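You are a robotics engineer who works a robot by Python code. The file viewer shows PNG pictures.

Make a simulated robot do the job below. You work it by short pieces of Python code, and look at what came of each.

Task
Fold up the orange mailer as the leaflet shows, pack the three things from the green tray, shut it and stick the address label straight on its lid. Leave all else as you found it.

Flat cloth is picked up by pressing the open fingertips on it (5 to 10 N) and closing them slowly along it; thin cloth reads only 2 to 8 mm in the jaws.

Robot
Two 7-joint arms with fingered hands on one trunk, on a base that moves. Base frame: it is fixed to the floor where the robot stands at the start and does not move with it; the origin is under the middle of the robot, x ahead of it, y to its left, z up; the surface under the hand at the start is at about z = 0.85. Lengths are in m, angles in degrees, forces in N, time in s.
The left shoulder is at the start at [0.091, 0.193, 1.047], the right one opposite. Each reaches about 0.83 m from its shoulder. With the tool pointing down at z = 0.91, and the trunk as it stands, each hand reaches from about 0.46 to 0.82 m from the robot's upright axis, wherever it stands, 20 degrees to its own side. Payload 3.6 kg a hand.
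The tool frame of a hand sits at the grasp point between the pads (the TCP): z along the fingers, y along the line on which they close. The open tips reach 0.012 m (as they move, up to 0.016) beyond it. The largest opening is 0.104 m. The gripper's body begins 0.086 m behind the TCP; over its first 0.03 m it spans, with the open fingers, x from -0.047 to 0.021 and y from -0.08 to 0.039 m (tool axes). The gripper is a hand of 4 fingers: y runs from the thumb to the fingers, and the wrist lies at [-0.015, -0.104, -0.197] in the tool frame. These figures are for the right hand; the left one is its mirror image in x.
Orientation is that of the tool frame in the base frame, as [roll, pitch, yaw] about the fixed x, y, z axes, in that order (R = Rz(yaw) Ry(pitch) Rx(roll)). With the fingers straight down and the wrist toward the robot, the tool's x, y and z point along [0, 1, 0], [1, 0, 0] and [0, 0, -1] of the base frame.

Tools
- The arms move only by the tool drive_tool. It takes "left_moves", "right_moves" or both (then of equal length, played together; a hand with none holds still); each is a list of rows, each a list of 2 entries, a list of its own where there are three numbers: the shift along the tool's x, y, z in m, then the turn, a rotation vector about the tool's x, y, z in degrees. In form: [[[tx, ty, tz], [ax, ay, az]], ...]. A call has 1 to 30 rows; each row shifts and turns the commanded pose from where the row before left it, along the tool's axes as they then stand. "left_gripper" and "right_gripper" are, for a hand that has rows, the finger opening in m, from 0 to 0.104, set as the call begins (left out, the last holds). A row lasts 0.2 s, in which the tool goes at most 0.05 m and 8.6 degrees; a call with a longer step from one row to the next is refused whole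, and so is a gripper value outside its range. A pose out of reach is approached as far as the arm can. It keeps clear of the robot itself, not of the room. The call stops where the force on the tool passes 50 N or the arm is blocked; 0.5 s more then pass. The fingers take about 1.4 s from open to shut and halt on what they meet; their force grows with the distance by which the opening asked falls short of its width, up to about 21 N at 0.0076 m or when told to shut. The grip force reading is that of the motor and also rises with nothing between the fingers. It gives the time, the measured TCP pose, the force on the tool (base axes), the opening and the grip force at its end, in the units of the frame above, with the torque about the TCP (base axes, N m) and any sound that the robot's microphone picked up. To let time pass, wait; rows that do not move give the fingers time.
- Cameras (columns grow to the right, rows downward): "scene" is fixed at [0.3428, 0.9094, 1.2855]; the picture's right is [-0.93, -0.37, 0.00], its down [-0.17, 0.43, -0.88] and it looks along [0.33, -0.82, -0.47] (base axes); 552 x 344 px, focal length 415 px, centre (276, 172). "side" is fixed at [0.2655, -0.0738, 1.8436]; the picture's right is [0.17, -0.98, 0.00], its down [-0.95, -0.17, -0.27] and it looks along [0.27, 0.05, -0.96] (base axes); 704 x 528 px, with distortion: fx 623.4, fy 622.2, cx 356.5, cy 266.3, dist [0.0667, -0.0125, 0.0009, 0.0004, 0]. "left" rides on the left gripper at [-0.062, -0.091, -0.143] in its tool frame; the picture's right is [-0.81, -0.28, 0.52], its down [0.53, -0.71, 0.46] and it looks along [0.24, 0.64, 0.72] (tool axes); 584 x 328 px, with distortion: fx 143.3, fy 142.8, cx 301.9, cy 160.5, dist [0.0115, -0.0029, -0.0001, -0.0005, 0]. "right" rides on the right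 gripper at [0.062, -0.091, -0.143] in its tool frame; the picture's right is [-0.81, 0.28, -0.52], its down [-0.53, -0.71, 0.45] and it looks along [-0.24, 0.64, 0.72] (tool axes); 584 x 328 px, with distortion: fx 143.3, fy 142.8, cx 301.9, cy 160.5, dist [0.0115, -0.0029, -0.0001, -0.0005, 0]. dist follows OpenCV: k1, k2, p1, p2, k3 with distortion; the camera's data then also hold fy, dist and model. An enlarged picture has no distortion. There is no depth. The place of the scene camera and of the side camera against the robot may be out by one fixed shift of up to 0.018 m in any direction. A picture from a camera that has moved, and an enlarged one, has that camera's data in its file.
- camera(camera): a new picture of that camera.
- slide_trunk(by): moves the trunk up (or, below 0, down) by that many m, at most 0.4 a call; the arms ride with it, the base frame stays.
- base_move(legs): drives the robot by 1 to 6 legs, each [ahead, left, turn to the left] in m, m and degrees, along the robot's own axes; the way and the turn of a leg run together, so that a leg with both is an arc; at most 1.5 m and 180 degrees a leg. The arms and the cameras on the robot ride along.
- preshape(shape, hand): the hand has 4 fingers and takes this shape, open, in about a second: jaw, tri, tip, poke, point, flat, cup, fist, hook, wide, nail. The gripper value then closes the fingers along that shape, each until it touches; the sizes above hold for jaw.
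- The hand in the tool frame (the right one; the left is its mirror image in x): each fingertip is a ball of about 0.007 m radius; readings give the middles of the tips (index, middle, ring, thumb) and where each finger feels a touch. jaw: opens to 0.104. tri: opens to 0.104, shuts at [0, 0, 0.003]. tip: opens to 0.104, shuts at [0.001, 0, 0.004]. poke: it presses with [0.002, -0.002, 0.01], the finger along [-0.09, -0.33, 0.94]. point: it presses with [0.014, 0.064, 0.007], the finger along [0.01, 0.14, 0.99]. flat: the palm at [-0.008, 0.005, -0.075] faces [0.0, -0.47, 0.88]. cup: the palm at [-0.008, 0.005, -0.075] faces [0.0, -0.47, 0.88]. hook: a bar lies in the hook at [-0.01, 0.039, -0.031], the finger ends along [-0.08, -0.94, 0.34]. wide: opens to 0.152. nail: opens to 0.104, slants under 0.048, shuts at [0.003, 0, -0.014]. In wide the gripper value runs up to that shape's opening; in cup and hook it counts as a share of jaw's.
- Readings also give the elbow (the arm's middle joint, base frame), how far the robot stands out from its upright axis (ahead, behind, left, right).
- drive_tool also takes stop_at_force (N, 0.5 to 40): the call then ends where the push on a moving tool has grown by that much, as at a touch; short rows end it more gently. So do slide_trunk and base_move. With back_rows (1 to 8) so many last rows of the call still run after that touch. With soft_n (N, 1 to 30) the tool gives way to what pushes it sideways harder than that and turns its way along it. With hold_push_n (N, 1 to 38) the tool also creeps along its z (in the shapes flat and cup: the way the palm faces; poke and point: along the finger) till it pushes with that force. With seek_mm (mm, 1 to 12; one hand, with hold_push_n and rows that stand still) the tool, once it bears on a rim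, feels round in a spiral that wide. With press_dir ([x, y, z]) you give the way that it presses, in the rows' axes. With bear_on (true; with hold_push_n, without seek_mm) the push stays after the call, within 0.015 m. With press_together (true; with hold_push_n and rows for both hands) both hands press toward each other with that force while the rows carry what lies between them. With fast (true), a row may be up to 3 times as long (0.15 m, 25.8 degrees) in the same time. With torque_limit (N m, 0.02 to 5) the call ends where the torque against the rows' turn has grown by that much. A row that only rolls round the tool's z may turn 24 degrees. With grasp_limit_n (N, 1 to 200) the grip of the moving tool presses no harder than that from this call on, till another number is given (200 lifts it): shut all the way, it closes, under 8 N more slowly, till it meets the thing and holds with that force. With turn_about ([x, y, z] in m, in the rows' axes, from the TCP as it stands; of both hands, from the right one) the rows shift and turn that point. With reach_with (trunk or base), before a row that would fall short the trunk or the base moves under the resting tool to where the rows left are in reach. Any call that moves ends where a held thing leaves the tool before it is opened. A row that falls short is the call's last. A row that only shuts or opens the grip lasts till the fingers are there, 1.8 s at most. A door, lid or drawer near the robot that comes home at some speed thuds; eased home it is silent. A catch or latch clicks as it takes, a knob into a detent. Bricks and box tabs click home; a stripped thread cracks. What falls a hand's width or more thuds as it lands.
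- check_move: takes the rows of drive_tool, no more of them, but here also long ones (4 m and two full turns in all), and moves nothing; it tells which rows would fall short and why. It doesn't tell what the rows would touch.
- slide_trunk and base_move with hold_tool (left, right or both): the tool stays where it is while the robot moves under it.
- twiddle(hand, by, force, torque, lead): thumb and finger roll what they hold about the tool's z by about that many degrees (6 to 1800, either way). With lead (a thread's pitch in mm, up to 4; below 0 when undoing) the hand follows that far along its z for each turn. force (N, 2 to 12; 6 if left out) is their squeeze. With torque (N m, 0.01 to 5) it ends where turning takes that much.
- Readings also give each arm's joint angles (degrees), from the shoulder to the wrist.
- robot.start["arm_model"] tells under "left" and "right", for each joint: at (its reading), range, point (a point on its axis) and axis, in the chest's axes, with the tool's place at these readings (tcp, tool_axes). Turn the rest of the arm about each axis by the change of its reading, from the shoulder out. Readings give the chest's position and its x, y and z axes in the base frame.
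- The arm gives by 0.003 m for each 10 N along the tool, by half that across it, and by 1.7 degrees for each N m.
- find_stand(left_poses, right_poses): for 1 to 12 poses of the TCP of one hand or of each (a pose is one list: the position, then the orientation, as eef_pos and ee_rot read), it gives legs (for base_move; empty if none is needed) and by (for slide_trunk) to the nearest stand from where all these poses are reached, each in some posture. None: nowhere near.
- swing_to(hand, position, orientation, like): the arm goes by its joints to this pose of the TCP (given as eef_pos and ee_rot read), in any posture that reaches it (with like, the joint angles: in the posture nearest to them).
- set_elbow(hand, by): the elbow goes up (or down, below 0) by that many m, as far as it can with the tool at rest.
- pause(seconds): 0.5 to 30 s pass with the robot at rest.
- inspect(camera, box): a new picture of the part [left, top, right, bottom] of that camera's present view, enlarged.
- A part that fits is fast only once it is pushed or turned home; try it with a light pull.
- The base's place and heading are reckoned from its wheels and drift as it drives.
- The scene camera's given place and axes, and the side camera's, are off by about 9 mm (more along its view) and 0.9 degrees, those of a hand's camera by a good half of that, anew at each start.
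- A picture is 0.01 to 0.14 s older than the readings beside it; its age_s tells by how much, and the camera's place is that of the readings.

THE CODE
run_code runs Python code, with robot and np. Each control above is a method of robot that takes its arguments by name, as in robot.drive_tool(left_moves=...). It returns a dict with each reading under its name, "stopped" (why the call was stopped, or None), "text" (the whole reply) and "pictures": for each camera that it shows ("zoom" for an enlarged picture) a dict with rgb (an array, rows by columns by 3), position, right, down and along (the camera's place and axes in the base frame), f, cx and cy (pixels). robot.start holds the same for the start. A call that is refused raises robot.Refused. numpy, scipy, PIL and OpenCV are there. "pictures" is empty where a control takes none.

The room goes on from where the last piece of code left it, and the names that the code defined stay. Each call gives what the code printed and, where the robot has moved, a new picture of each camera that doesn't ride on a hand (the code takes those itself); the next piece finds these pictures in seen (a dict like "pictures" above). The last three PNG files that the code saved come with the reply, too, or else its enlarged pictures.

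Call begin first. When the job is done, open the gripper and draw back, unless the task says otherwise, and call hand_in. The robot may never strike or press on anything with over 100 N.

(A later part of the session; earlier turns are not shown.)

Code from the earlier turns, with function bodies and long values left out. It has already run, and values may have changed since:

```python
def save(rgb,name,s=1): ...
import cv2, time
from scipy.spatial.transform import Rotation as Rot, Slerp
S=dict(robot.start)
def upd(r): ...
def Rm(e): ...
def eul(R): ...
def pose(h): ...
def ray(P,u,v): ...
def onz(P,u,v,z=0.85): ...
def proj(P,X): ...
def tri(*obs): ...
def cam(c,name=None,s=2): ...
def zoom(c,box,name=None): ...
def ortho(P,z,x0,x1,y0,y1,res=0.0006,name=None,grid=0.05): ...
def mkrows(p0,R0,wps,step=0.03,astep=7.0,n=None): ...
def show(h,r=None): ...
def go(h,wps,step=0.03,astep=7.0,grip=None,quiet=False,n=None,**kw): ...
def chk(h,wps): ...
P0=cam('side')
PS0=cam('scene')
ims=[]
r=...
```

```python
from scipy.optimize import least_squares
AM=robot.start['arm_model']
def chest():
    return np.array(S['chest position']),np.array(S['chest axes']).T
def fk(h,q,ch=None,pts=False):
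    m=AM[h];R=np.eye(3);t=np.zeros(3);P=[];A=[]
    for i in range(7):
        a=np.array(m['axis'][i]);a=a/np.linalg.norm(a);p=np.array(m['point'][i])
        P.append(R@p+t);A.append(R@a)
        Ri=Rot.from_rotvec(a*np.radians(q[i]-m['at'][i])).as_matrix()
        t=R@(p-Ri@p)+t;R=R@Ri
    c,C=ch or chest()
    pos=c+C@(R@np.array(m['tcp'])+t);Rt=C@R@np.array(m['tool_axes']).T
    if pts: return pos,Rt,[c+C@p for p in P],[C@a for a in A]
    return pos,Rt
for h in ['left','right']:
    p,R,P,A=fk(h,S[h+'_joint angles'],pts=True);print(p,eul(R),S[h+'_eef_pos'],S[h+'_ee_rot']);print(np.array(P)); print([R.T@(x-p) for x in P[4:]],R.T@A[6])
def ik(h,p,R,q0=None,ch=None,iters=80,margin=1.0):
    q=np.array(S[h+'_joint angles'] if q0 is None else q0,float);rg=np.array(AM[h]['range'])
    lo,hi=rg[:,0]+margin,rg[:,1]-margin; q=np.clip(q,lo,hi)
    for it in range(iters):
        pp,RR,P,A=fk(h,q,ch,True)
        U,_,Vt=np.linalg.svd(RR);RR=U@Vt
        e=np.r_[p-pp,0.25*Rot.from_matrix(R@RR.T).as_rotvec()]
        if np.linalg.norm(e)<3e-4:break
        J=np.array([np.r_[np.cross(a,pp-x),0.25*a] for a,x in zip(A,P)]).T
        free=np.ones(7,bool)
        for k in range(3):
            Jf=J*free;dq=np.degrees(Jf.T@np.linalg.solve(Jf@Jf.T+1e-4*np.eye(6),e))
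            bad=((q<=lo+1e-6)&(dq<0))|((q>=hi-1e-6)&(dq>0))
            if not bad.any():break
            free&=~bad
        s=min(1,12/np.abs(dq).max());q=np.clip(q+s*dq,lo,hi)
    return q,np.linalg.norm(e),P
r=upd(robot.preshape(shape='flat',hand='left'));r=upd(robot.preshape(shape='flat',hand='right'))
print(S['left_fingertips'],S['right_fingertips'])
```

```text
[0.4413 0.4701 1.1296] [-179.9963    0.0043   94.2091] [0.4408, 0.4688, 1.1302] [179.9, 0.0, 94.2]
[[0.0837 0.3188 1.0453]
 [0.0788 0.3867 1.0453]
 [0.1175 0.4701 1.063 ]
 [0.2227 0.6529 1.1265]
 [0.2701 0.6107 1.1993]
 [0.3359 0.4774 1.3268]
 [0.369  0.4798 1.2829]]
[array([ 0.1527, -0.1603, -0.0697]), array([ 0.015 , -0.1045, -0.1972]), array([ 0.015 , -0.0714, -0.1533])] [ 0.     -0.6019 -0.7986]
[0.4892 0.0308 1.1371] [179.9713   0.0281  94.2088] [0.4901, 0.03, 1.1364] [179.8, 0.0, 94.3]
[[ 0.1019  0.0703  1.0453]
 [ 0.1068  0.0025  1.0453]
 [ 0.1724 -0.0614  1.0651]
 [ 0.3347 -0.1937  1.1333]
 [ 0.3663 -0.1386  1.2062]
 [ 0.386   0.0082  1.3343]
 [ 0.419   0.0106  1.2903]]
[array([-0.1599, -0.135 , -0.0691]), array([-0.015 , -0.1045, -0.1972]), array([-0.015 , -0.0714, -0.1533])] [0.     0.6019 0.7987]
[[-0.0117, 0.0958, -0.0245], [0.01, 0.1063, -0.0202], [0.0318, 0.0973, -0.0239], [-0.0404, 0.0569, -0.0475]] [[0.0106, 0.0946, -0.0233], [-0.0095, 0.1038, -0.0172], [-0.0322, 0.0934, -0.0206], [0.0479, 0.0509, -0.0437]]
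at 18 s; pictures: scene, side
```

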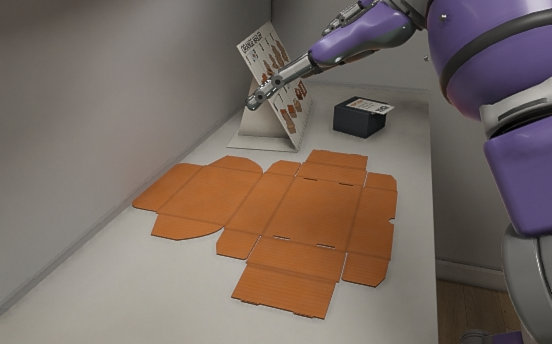

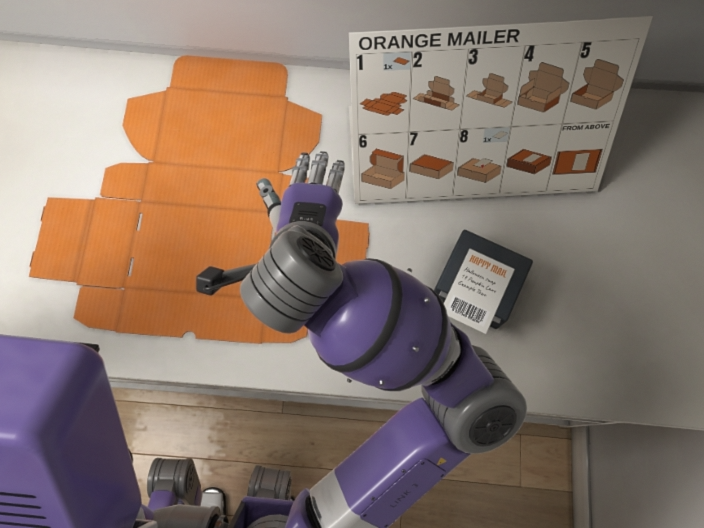

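```python
HD=4.6
RD=np.array([[0,1,0],[1,0,0],[0,0,-1.]]).T
def Rz(a): return Rot.from_euler('z',a,degrees=True).as_matrix()
def Ry(a): return Rot.from_euler('y',a,degrees=True).as_matrix()
def Rx(a): return Rot.from_euler('x',a,degrees=True).as_matrix()
def O(yaw=0,tilt=0,roll=0): return Rz(HD+yaw)@Rx(roll)@Ry(-tilt)@RD
def tipw(h,i=0):
    p,R=pose(h);return p+R@np.array(S[h+'_fingertips'][i])
def tgt(h,X,R,i=0): return (np.array(X,float)-R@np.array(S[h+'_fingertips'][i]),R)
upd(robot.preshape(shape='point',hand='left'));upd(robot.preshape(shape='point',hand='right'))
go('right',[([0.5,-0.12,1.13],O(0,20))])
CAL=[]
def calshot(h):
    X=tipw(h);d={'h':h,'X':X,'pose':pose(h),'tips':S[h+'_fingertips']}
    for c,P,hw in (('side',P0,30),('scene',PS0,30)):
        u=proj(P,X)[0];H,W=P['rgb'].shape[:2];hh=hw*H/W
        w2=W/12;h2=H/12
        x0=np.clip(u[0]-w2,0,W-2*w2);y0=np.clip(u[1]-h2,0,H-2*h2)
        d[c]=zoom(c,[x0,y0,x0+2*w2,y0+2*h2])
    d['hand']=cam(h);CAL.append(d)
for X,R in [([0.50,0.45,0.90],O(-20,45)),([0.75,0.36,0.90],O(-10,45)),([0.55,0.22,0.90],O(-35,45)),([0.62,0.33,1.05],O(-20,50))]:
    print(chk('left',[tgt('left',X,R)])['text'].split('\n')[0])
    go('left',[tgt('left',X,R)],step=0.04);upd(robot.pause(seconds=0.5));calshot('left')
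def calsheet(ds,name):
    rows=[]
    for d in ds:
        ims=[]
        for c in ('side','scene'):
            P=d[c];u=proj(P,d['X'])[0];im=np.asarray(P['rgb'])
            im=cv2.getRectSubPix(im,(300,300),(float(round(u[0]))-0.5,float(round(u[1]))-0.5)).copy();d[c+'_o']=np.round(u)-150
            for k in range(0,300,50):
                cv2.line(im,(k,0),(k,5),(255,255,0),1);cv2.line(im,(0,k),(5,k),(255,255,0),1)
            cv2.drawMarker(im,(150,150),(255,0,0),cv2.MARKER_CROSS,8,1);ims.append(im)
        rows.append(np.vstack(ims))
    save(np.hstack(rows),name)
calsheet(CAL,'cal.png')
```

```text
right t 21.4 pos [0.4967, -0.1209, 1.1316] rot [160.3, 0.0, 94.4] F [-0.1, -0.5, 0.5] w 0.096 gf 0.0 stop None
left hand would fall short: row 1 (row 1: joint 4 at its end (1 is at the shoulder); short by 0.112 m and 20.0 degrees; another posture of the arm reaches the last pose; with reach_with the robot looks for a place from which the rows are in reach)
left t 22.9 pos [0.4565, 0.472, 0.964] rot [153.0, 2.0, 81.9] F [0.7, -0.4, -0.1] w 0.0001 gf 0.0 stop None
every row is in reach
left t 25.5 pos [0.7049, 0.3816, 0.8554] rot [135.0, 0.0, 84.7] F [-0.3, 0.0, 0.5] w 0.0001 gf 0.1 stop None
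every row is in reach
left t 27.7 pos [0.5212, 0.2561, 0.8541] rot [134.9, -0.4, 59.8] F [-0.1, -0.6, -0.1] w 0.0001 gf 0.0 stop None
every row is in reach
left t 29.6 pos [0.5806, 0.3524, 1.0035] rot [129.8, 0.2, 74.5] F [1.1, -0.7, -0.1] w 0.0001 gf 0.0 stop None
at 30 s; pictures: scene, side, cal.png
```

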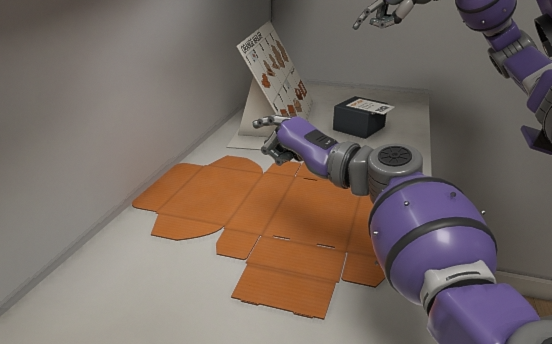

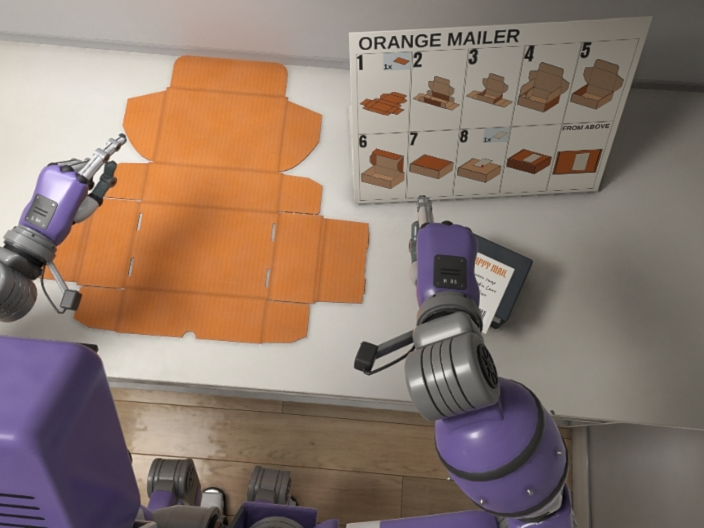

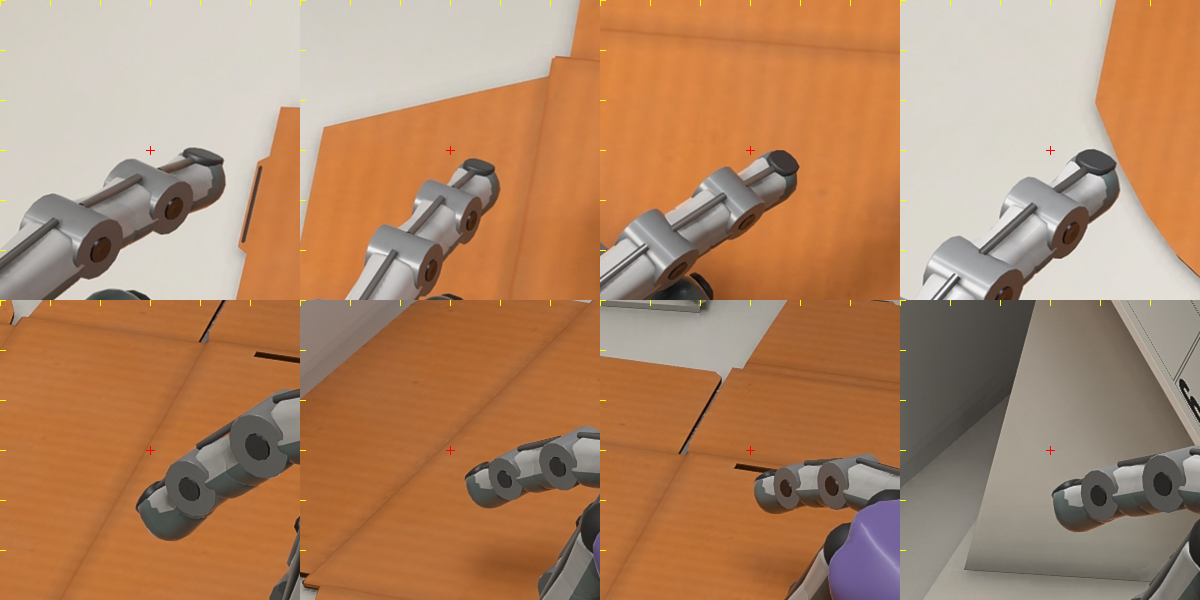

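```python
pk=[((199,183),(170,212)),((177,187),(187,186)),((175,175),(175,194)),((191,183),(177,207))]
for d,(a,b) in zip(CAL,pk): d['side_uv']=d['side_o']+a;d['scene_uv']=d['scene_o']+b
go('left',[([0.45,0.62,1.1],O(0,20))],step=0.04)
for X,R in [([0.58,0.05,0.95],O(25,45)),([0.76,0.22,0.93],O(20,40)),([0.48,0.27,0.93],O(55,40)),([0.60,0.18,1.08],O(30,50))]:
    t=chk('right',[tgt('right',X,R)])['text'].split('\n')[0];print(t)
    go('right',[tgt('right',X,R)],step=0.04);upd(robot.pause(seconds=0.5));calshot('right')
calsheet(CAL[4:],'cal.png')
```

```text
left t 32.2 pos [0.4524, 0.6195, 1.0991] rot [159.9, 0.0, 94.4] F [-0.3, 0.5, -0.4] w 0.0001 gf 0.1 stop None
every row is in reach
right t 35.6 pos [0.5484, 0.0154, 0.9043] rot [135.2, -0.2, 119.6] F [0.6, -0.5, 0.4] w 0.096 gf 0.0 stop None
every row is in reach
right t 37.2 pos [0.5999, 0.0662, 0.9034] rot [136.0, 0.4, 118.1] F [-0.3, 0.8, 0.3] w 0.096 gf 0.0 stop stopped in row 4 (right hand): the arm was blocked; the commanded pose is now the measured one
every row is in reach
right t 39.4 pos [0.467, 0.2195, 0.8919] rot [139.8, 0.1, 149.8] F [-0.9, -0.5, -0.9] w 0.096 gf 0.2 stop None
every row is in reach
right t 41.8 pos [0.5743, 0.1467, 1.0299] rot [130.2, 0.0, 124.8] F [0.2, 0.9, -0.1] w 0.096 gf 0.1 stop None
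at 42 s; pictures: scene, side, cal.png
```

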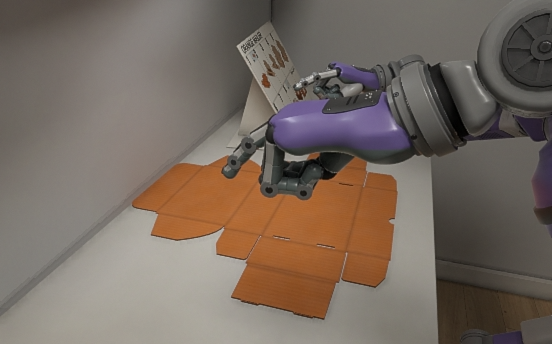

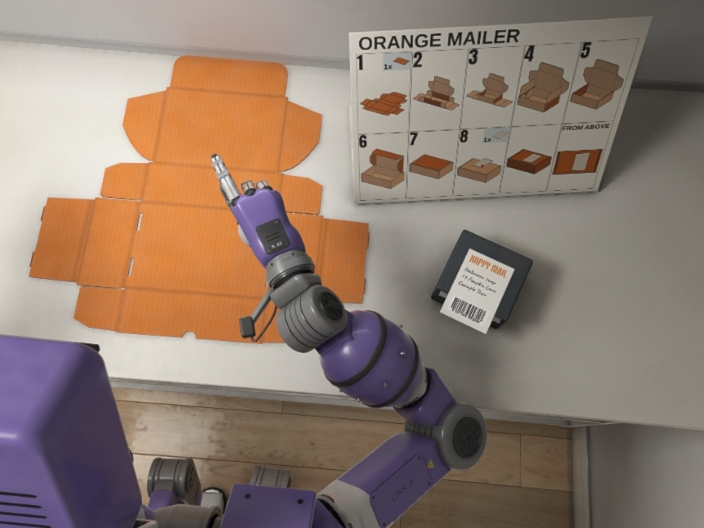

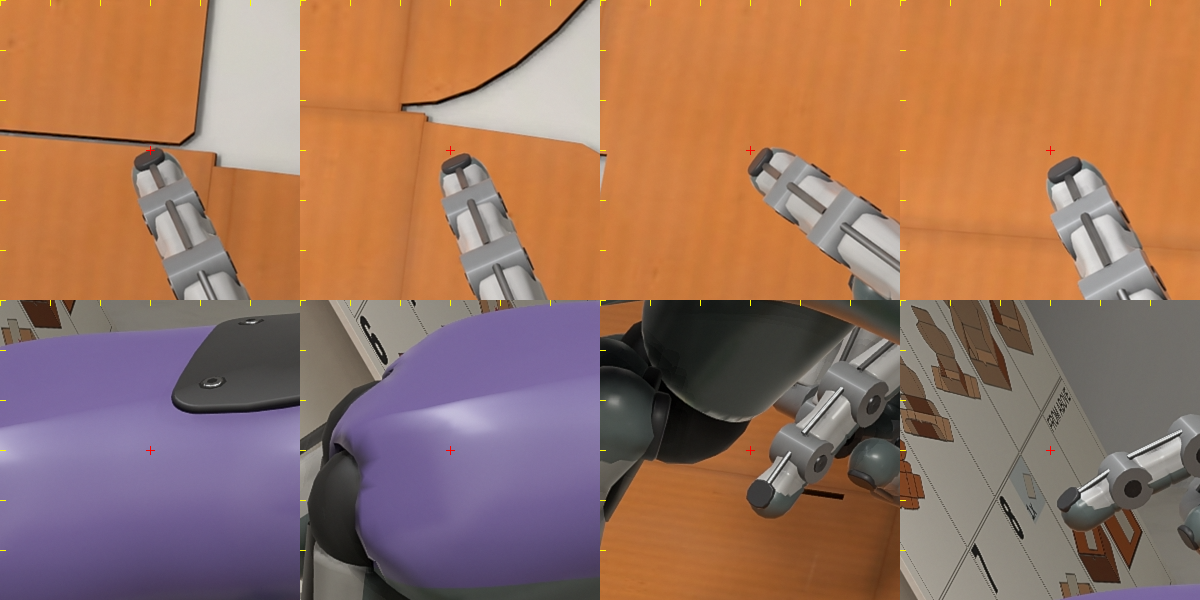

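```python
print(S['right_elbow'],S['right_joint angles'],S['chest position'],S['trunk travel left (down, up)'])
p,R,P,A=fk('right',S['right_joint angles'],pts=True);print(np.array(P))
for d in CAL[4:]:
    q,e,P=ik('right',*d['pose']);print(q,e,P[3],P[5])
a=robot.start['pictures']['side']['rgb'];b=cam('side')['rgb']
save(np.hstack([P0['rgb'][0:350,330:670],b[0:350,330:670]]),'cmp.png',2)
save(CAL[5]['hand']['rgb'],'h5.png',2)
```

```text
[0.3001, -0.2, 0.9055] [81.5, 46.2, -29.0, 131.9, -145.7, 53.0, -143.6] [0.0781, 0.1922, 1.0552] [-0.273, 0.263]
[[ 0.1034  0.0691  1.0435]
 [ 0.1083  0.0013  1.0435]
 [ 0.1596 -0.0627  0.9984]
 [ 0.3036 -0.2004  0.9044]
 [ 0.3552 -0.1382  0.9574]
 [ 0.405   0.0091  1.0764]
 [ 0.4502  0.0404  1.0733]]
[  32.0256   70.5331   -2.7367  133.4123 -153.1721   23.4815 -135.331 ] 0.0001762760286445927 [ 0.1521 -0.2899  0.9366] [ 0.3707 -0.1033  0.9707]
[  59.2545   55.6218  -24.4581  126.5458 -153.4372   36.9007 -143.5921] 0.0002080216541687643 [ 0.2252 -0.2415  0.8836] [ 0.4196 -0.0465  0.973 ]
[  71.0493   50.985   -43.5896  136.3276 -132.9665   35.8888 -160.9593] 0.0001558328367905628 [ 0.2648 -0.2176  0.883 ] [0.3763 0.0328 0.9758]
[  81.6118   46.0832  -28.9941  132.1539 -145.6392   53.2621 -143.4147] 1.0914585970451083e-05 [ 0.3041 -0.1999  0.9044] [0.4037 0.0099 1.0772]
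at 42 s; pictures: cmp.png, h5.png
```

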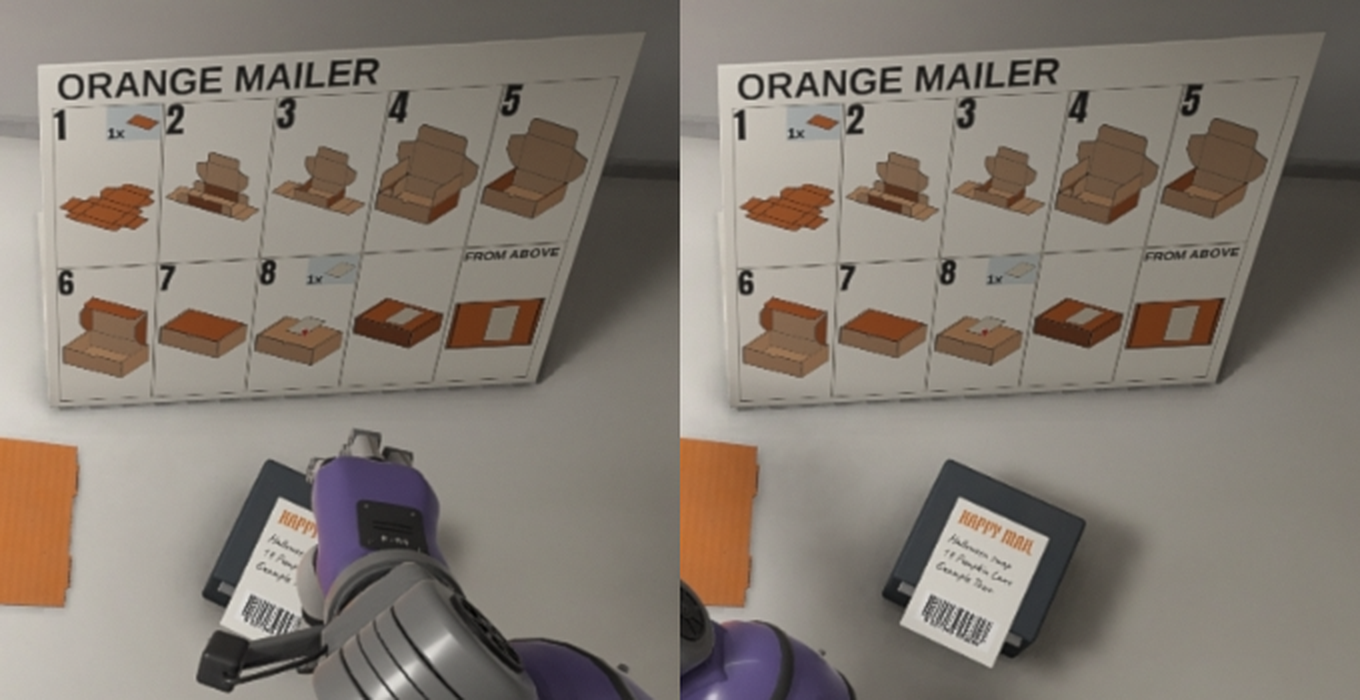

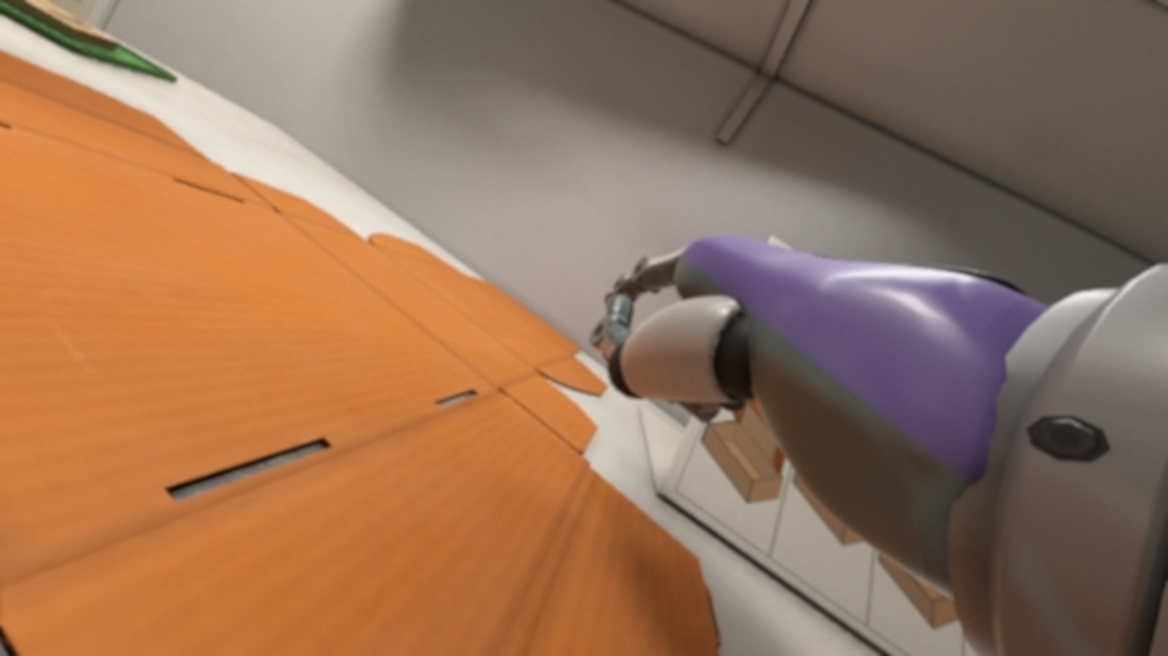

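```python
pk=[((156,172),None),((164,176),None),((174,171),(172,196)),((176,182),(181,209))]
for d,(a,b) in zip(CAL[4:],pk):
    d['side_uv']=d['side_o']+a;d['scene_uv']=None if b is None else d['scene_o']+b
r=upd(robot.slide_trunk(by=0.15));print(r['text'])
```

```text
time: 44.6
left_eef_pos: [0.4529, 0.6198, 1.2496]
left_ee_rot: [159.9, -0.1, 94.4]
left_wrist_force: [-0.2, -0.2, 0.4]
left_moment: [-0.03, 0.01, -0.03]
left_gripper_width: 0.0001
left_grip_force: 0.1
left_shape: point
left_fingertips: [[-0.0142, 0.0627, -0.0003], [0.009, -0.0065, -0.0568], [0.0246, -0.0096, -0.0627], [-0.0163, 0.0308, -0.0267]]
left_joint angles: [93.1, 80.5, -20.7, 109.7, 77.4, -83.1, 23.1]
left_elbow: [0.0969, 0.696, 1.1909]
right_eef_pos: [0.575, 0.145, 1.1783]
right_ee_rot: [129.8, 0.0, 124.1]
right_wrist_force: [0.6, 0.1, -1.2]
right_moment: [0.0, 0.01, -0.02]
right_gripper_width: 0.096
right_grip_force: 0.1
right_shape: point
right_fingertips: [[0.0142, 0.0632, 0.0004], [-0.0089, -0.0076, -0.0563], [-0.0256, -0.0097, -0.0629], [0.0178, 0.0313, -0.0268]]
right_joint angles: [79.7, 49.5, -38.3, 126.4, -147.6, 46.8, -138.3]
right_elbow: [0.2846, -0.2117, 1.0789]
trunk travel left (down, up): [-0.423, 0.113]
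robot x, y, heading: [0.0003, 0.1884, 4.3]
stands out: [0.608, 0.26, 0.566, 0.494]
chest position: [0.0488, 0.1914, 1.2003]
chest axes: [[0.8943, 0.0653, -0.4427], [-0.0728, 0.9973, 0.0], [0.4415, 0.0322, 0.8967]]
stops so far: 1
at 45 s; pictures: scene, side
```

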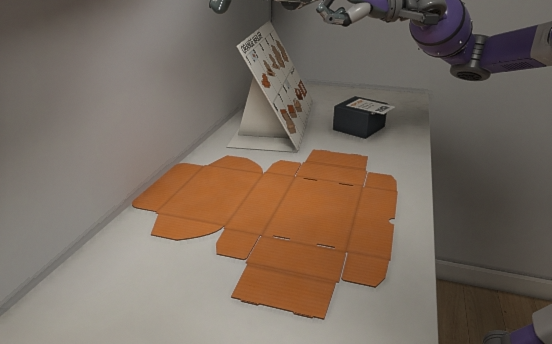

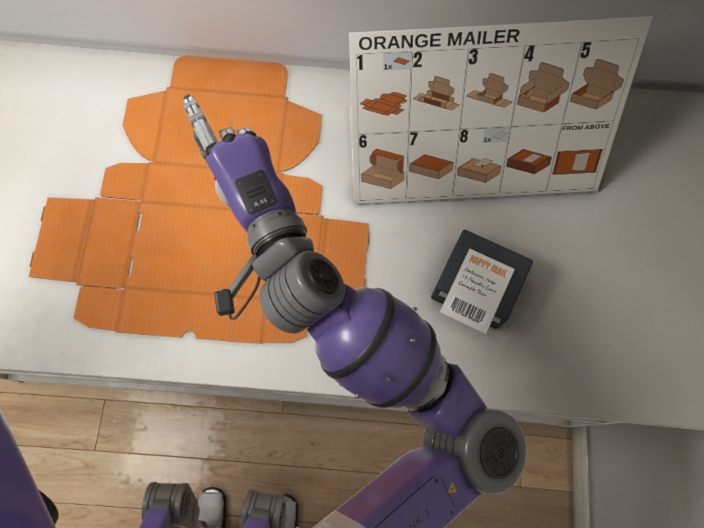

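```python
go('right',[([0.50,-0.15,1.15],O(10,15))],step=0.04);print(S['right_elbow'])
CORR={'side':np.zeros(6),'scene':np.zeros(6),'left':np.zeros(6),'right':np.zeros(6)}
def corr(P,c,x=None):
    x=CORR[c] if x is None else x
    Q=dict(P)
    if c in('side','scene'):
        D=Rot.from_rotvec(x[3:]).as_matrix();Q['position']=np.array(P['position'])+x[:3]
    else:
        Rt=P['Rt'];D=Rt@Rot.from_rotvec(x[3:]).as_matrix()@Rt.T;Q['position']=np.array(P['position'])+Rt@x[:3]
    for k in('right','down','along'):Q[k]=D@np.array(P[k])
    return Q
for c in('side','scene'):
    def res(x):
        o=[]
        for d in CAL:
            if d[c+'_uv'] is None: continue
            Q=corr(d[c],c,x);dist=np.linalg.norm(d['X']-Q['position'])
            o+=list((proj(Q,d['X'])[0]-d[c+'_uv'])/Q['f']*dist/0.001)
        return np.r_[o,x[:3]/0.015,x[3:]/0.015]
    s=least_squares(res,np.zeros(6));CORR[c]=s.x;print(c,s.x,np.round(s.fun,1))
P0=cam('side');PS0=cam('scene')
ortho(corr(P0,'side'),0.853,0.33,0.93,-0.08,0.58,0.0006,'o_side.png')
ortho(corr(PS0,'scene'),0.853,0.33,0.93,-0.08,0.58,0.0006,'o_scene.png')
```

```text
right t 46.7 pos [0.5006, -0.15, 1.1509] rot [165.1, 0.0, 105.0] F [0.2, 0.2, -1.0] w 0.096 gf 0.0 stop None
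[0.106, -0.3127, 1.2167]
side [-0.007  -0.0005  0.0176  0.0028 -0.0059 -0.0025] [-0.4 -1.3 -0.   0.5 -0.6 -0.6 -1.1  1.1  1.4  0.2 -0.3  0.4  1.4 -0.3 -0.3  0.1 -0.5 -0.   1.2  0.2 -0.4 -0.2]
scene [-0.0058  0.0033  0.0196  0.0008  0.0002  0.0184] [-0.  -0.7  0.1  0.9 -0.2  0.1  1.1  0.1 -0.7  1.  -0.3 -1.3 -0.4  0.2  1.3  0.1  0.   1.2]
at 47 s; pictures: scene, side, o_side.png, o_scene.png
```

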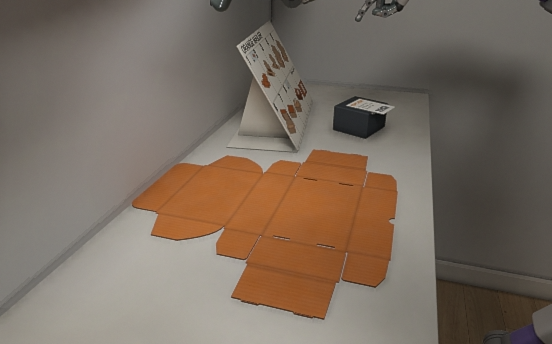

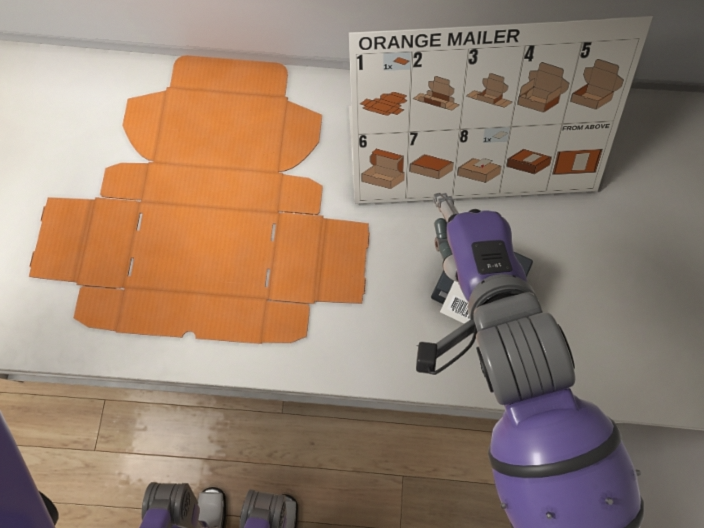

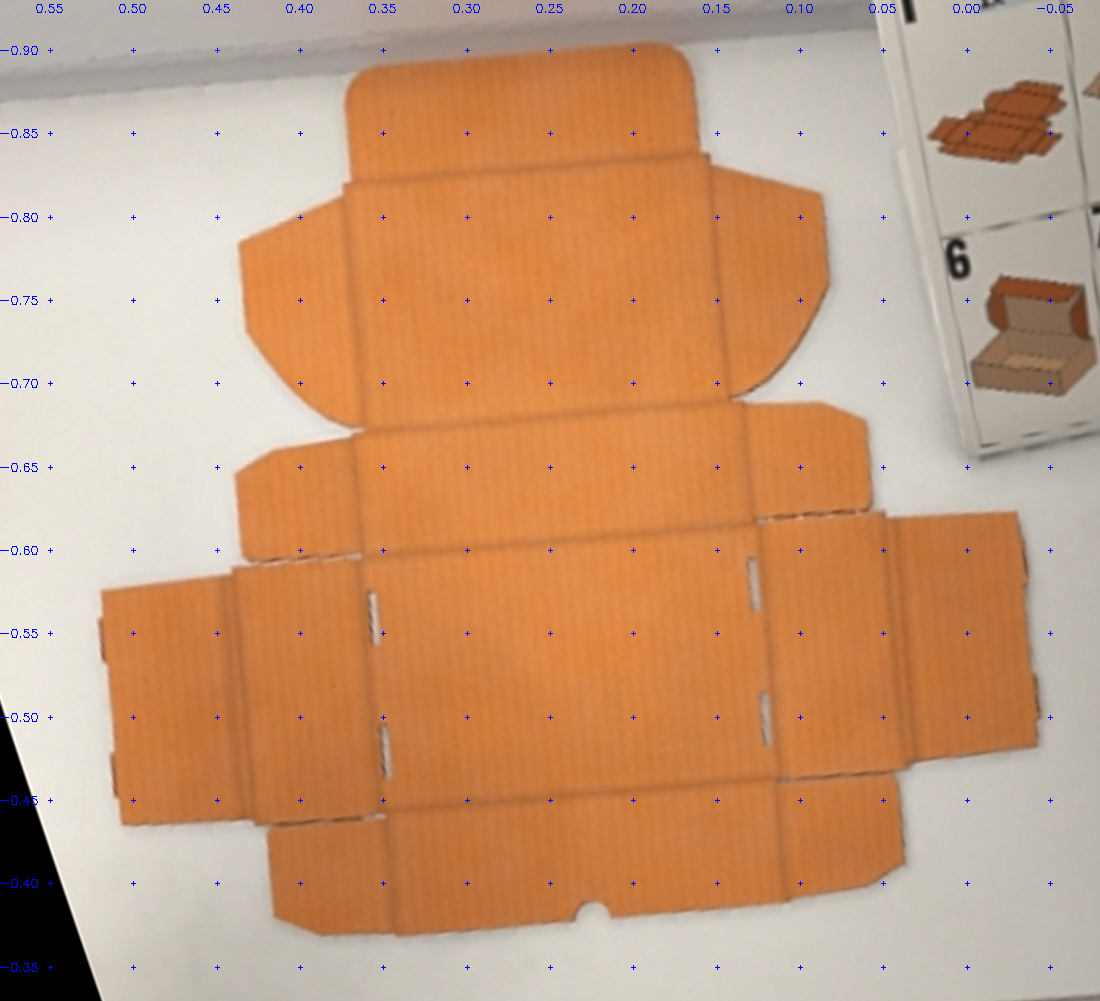

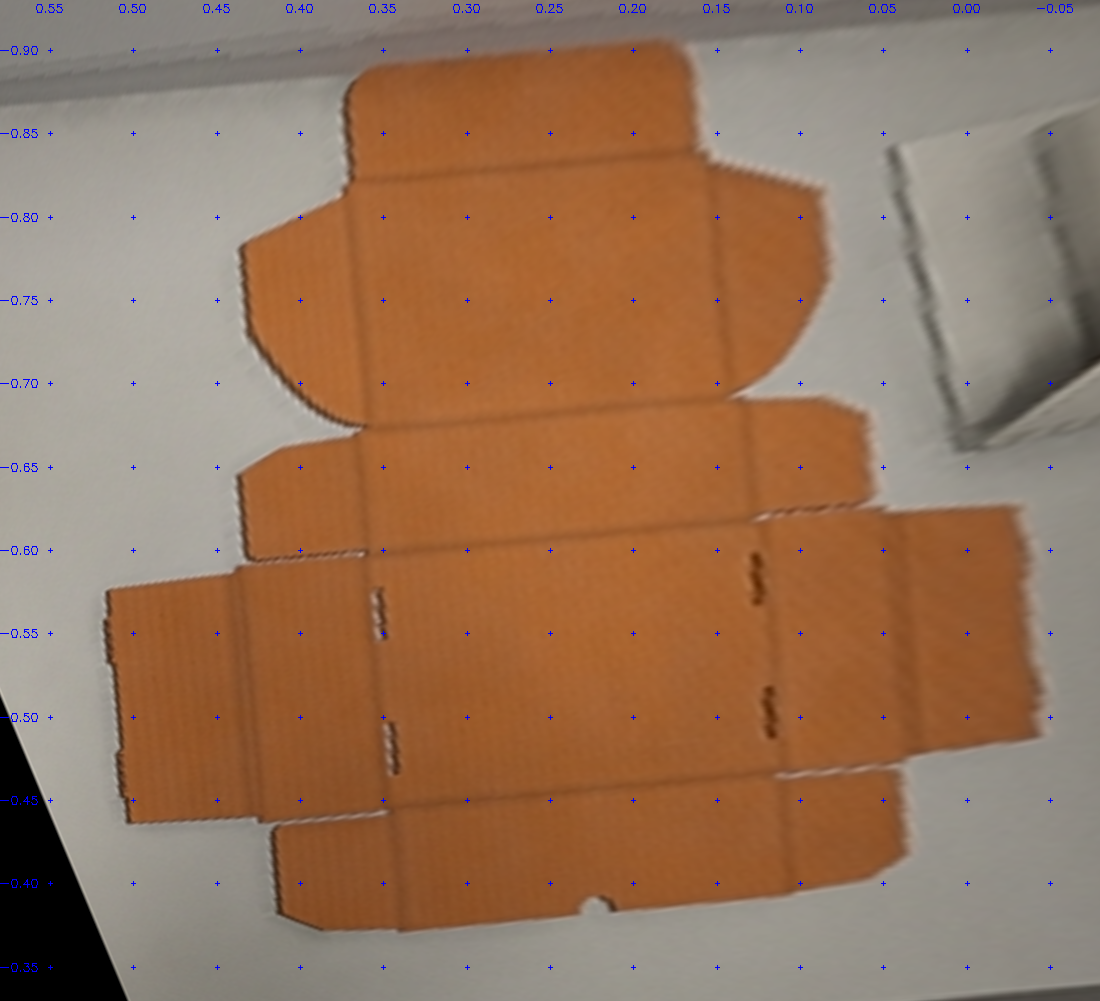

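```python
upd(robot.preshape(shape='poke',hand='left'))
go('left',[([0.50,0.58,0.95],O())],step=0.04);print(S['left_elbow'],S['left_joint angles'])
go('left',[([0.50,0.58,0.875],O())],step=0.03)
r=go('left',[([0.50,0.58,0.85],O())],step=0.002,stop_at_force=2);print(tipw('left'),S['left_elbow']);print(r['text'])
go('left',[([0.50,0.58,0.90],O()),([0.53,0.28,0.90],O()),([0.53,0.28,0.875],O())],step=0.04)
r=go('left',[([0.53,0.28,0.85],O())],step=0.002,stop_at_force=2);print(tipw('left'),S['left_elbow'])
r=upd(robot.pause(seconds=0.5));show('left');print(tipw('left'))
```

```text
left t 50.4 pos [0.4998, 0.5776, 0.9496] rot [-179.6, 0.1, 94.6] F [-0.6, -0.3, 0.4] w 0.0001 gf 0.1 stop None
[0.126, 0.6788, 1.1155] [65.9, 70.9, -37.5, 108.1, 58.4, -66.2, 32.3]
left t 51.4 pos [0.4998, 0.5806, 0.8751] rot [179.9, -0.1, 94.5] F [0.1, -0.3, -0.7] w 0.0001 gf 0.0 stop None
left t 54.0 pos [0.5012, 0.5796, 0.8617] rot [179.9, -0.1, 94.6] F [-0.9, -0.1, 1.7] w 0.0001 gf 0.1 stop stopped in row 10 (left hand): the force on the tool changed by as much as was asked; the commanded pose now lies on the row's line, as far along as the tool got
[0.5011 0.5784 0.8582] [0.1226, 0.6704, 1.0816]
time: 54.0
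left_eef_pos: [0.5012, 0.5796, 0.8617]
left_ee_rot: [179.9, -0.1, 94.6]
left_wrist_force: [-0.9, -0.1, 1.7]
left_moment: [-0.03, -0.04, 0.03]
left_gripper_width: 0.0001
left_grip_force: 0.1
left_shape: poke
left_fingertips: [[-0.0012, -0.0002, 0.0035], [0.0092, -0.0044, -0.047], [0.0252, -0.0067, -0.0545], [-0.0067, -0.0048, -0.0409]]
left_touch: [[-0.0057, 0.0038, 0.0114], -, -, -]
left_joint angles: [56.6, 67.7, -40.4, 103.0, 49.8, -54.5, 33.9]
left_elbow: [0.1226, 0.6704, 1.0816]
right_eef_pos: [0.5007, -0.1497, 1.1511]
right_ee_rot: [165.1, 0.1, 104.9]
right_wrist_force: [0.0, -0.5, 0.2]
right_moment: [-0.01, 0.02, -0.01]
right_gripper_width: 0.096
right_grip_force: 0.2
right_shape: point
right_fingertips: [[0.0142, 0.0632, 0.0004], [-0.0089, -0.0076, -0.0563], [-0.0256, -0.0097, -0.0629], [0.0178, 0.0313, -0.0268]]
right_joint angles: [79.0, 95.3, -30.6, 116.5, -90.1, 58.0, -163.9]
right_elbow: [0.1079, -0.3094, 1.2205]
left joints allow a turn about the tool's z of: [130.0, -160.0]
trunk travel left (down, up): [-0.422, 0.114]
robot x, y, heading: [0.0003, 0.1884, 4.3]
stands out: [0.569, 0.26, 0.547, 0.57]
chest position: [0.0484, 0.1913, 1.2003]
chest axes: [[0.8945, 0.0653, -0.4423], [-0.0728, 0.9973, 0.0001], [0.4412, 0.0321, 0.8968]]
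stops so far: 1
stopped in row 10 (left hand): the force on the tool changed by as much as was asked; the commanded pose now lies on the row's line, as far along as the tool got
left t 56.3 pos [0.5295, 0.2804, 0.8742] rot [180.0, 0.2, 94.7] F [0.6, 0.0, -0.6] w 0.0001 gf 0.1 stop None
left t 58.3 pos [0.5293, 0.2804, 0.864] rot [179.9, 0.2, 94.6] F [-0.4, -0.2, 0.6] w 0.0001 gf 0.1 stop stopped in row 8 (left hand): the force on the tool changed by as much as was asked; the commanded pose now lies on the row's line, as far along as the tool got
[0.5278 0.2776 0.8622] [0.2586, 0.5137, 0.9957]
left t 58.8 pos [0.5294, 0.2803, 0.8642] rot [179.9, 0.2, 94.6] F [0.2, -0.5, 0.1] w 0.0001 gf 0.0 stop None
[0.5304 0.2768 0.8619]
at 59 s; pictures: scene, side
```

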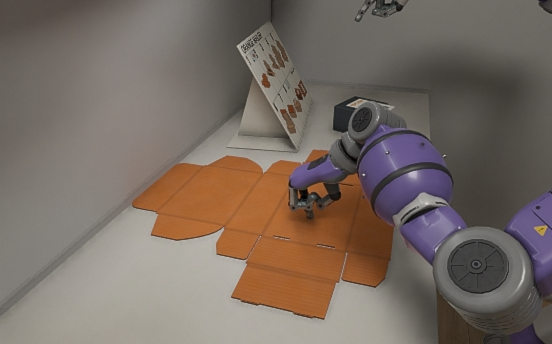

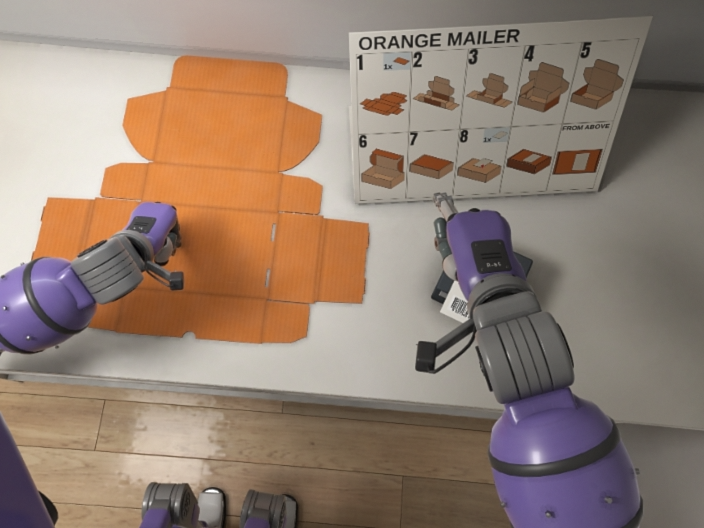

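```python
def upd(r):
    for h in('left','right'):S[h+'_touch']=None
    for k,v in r.items():
        if k not in('pictures','text'): S[k]=v
    S['_text']=r['text']
    return r
go('left',[([0.53,0.28,0.93],O()),([0.40,0.66,1.0],O())],step=0.04)
ZT=0.851;ZB=0.8545
BOX=dict(c=np.array([0.5295,0.237,ZT]),a=4.9)
def W(u,v=None,w=None):
    X=np.array([u,v,w],float) if v is not None else np.array(u,float)
    return BOX['c']+X@Rz(BOX['a']).T
def L(X): return (np.array(X)-BOX['c'])@Rz(BOX['a'])
def cz(c,pts,name=None,pad=8):
    P=corr(P0 if c=='side' else PS0,c);uv=proj(P,np.array(pts));H,Wd=P['rgb'].shape[:2]
    a=uv.min(0)-pad;b=uv.max(0)+pad
    Q=corr(zoom(c,[max(0,a[0]),max(0,a[1]),min(Wd,b[0]),min(H,b[1])],name),c);return Q
def orthoL(P,w,u0,u1,v0,v1,res=0.0003,name=None,grid=0.02):
    us=np.arange(u1,u0,-res);vs=np.arange(v1,v0,-res)
    U,V=np.meshgrid(us,vs,indexing='ij')
    uv=proj(P,W(np.stack([U.ravel(),V.ravel(),np.full(U.size,w)],1))).astype(np.float32)
    im=np.ascontiguousarray(cv2.remap(np.asarray(P['rgb']),uv[:,0].reshape(U.shape),uv[:,1].reshape(U.shape),cv2.INTER_CUBIC))
    if grid:
        for gx in np.arange(np.ceil(u0/grid)*grid,u1,grid):
            i=int(round((u1-gx)/res));cv2.putText(im,'%d'%round(gx*1000),(2,i+4),0,0.4,(0,0,255),1)
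            for gy in np.arange(np.ceil(v0/grid)*grid,v1,grid):
                j=int(round((v1-gy)/res));cv2.drawMarker(im,(j,i),(0,0,255),cv2.MARKER_CROSS,5,1)
        for gy in np.arange(np.ceil(v0/grid)*grid,v1,grid):
            j=int(round((v1-gy)/res));cv2.putText(im,'%d'%round(gy*1000),(j-12,12),0,0.4,(0,0,255),1)
    if name: save(im,name)
    return im
def top(u0,u1,v0,v1,w=0.0035,name='top.png',res=0.0003,c='side'):
    Q=cz(c,[W(u,v,w) for u in(u0,u1) for v in(v0,v1)],pad=2)
    orthoL(Q,w,u0,u1,v0,v1,res,name);return Q
Q1=top(-0.17,0.1,-0.3,0.02,name='t1.png')
Q2=top(-0.17,0.1,-0.02,0.3,name='t2.png')
Q3=top(0.06,0.39,-0.21,0.21,name='t3.png',res=0.0004)
```

```text
left t 61.9 pos [0.4005, 0.6625, 1.0021] rot [179.9, 0.0, 94.6] F [-0.3, -0.4, 0.0] w 0.0001 gf 0.0 stop None
at 62 s; pictures: scene, side, t1.png, t2.png, t3.png
```

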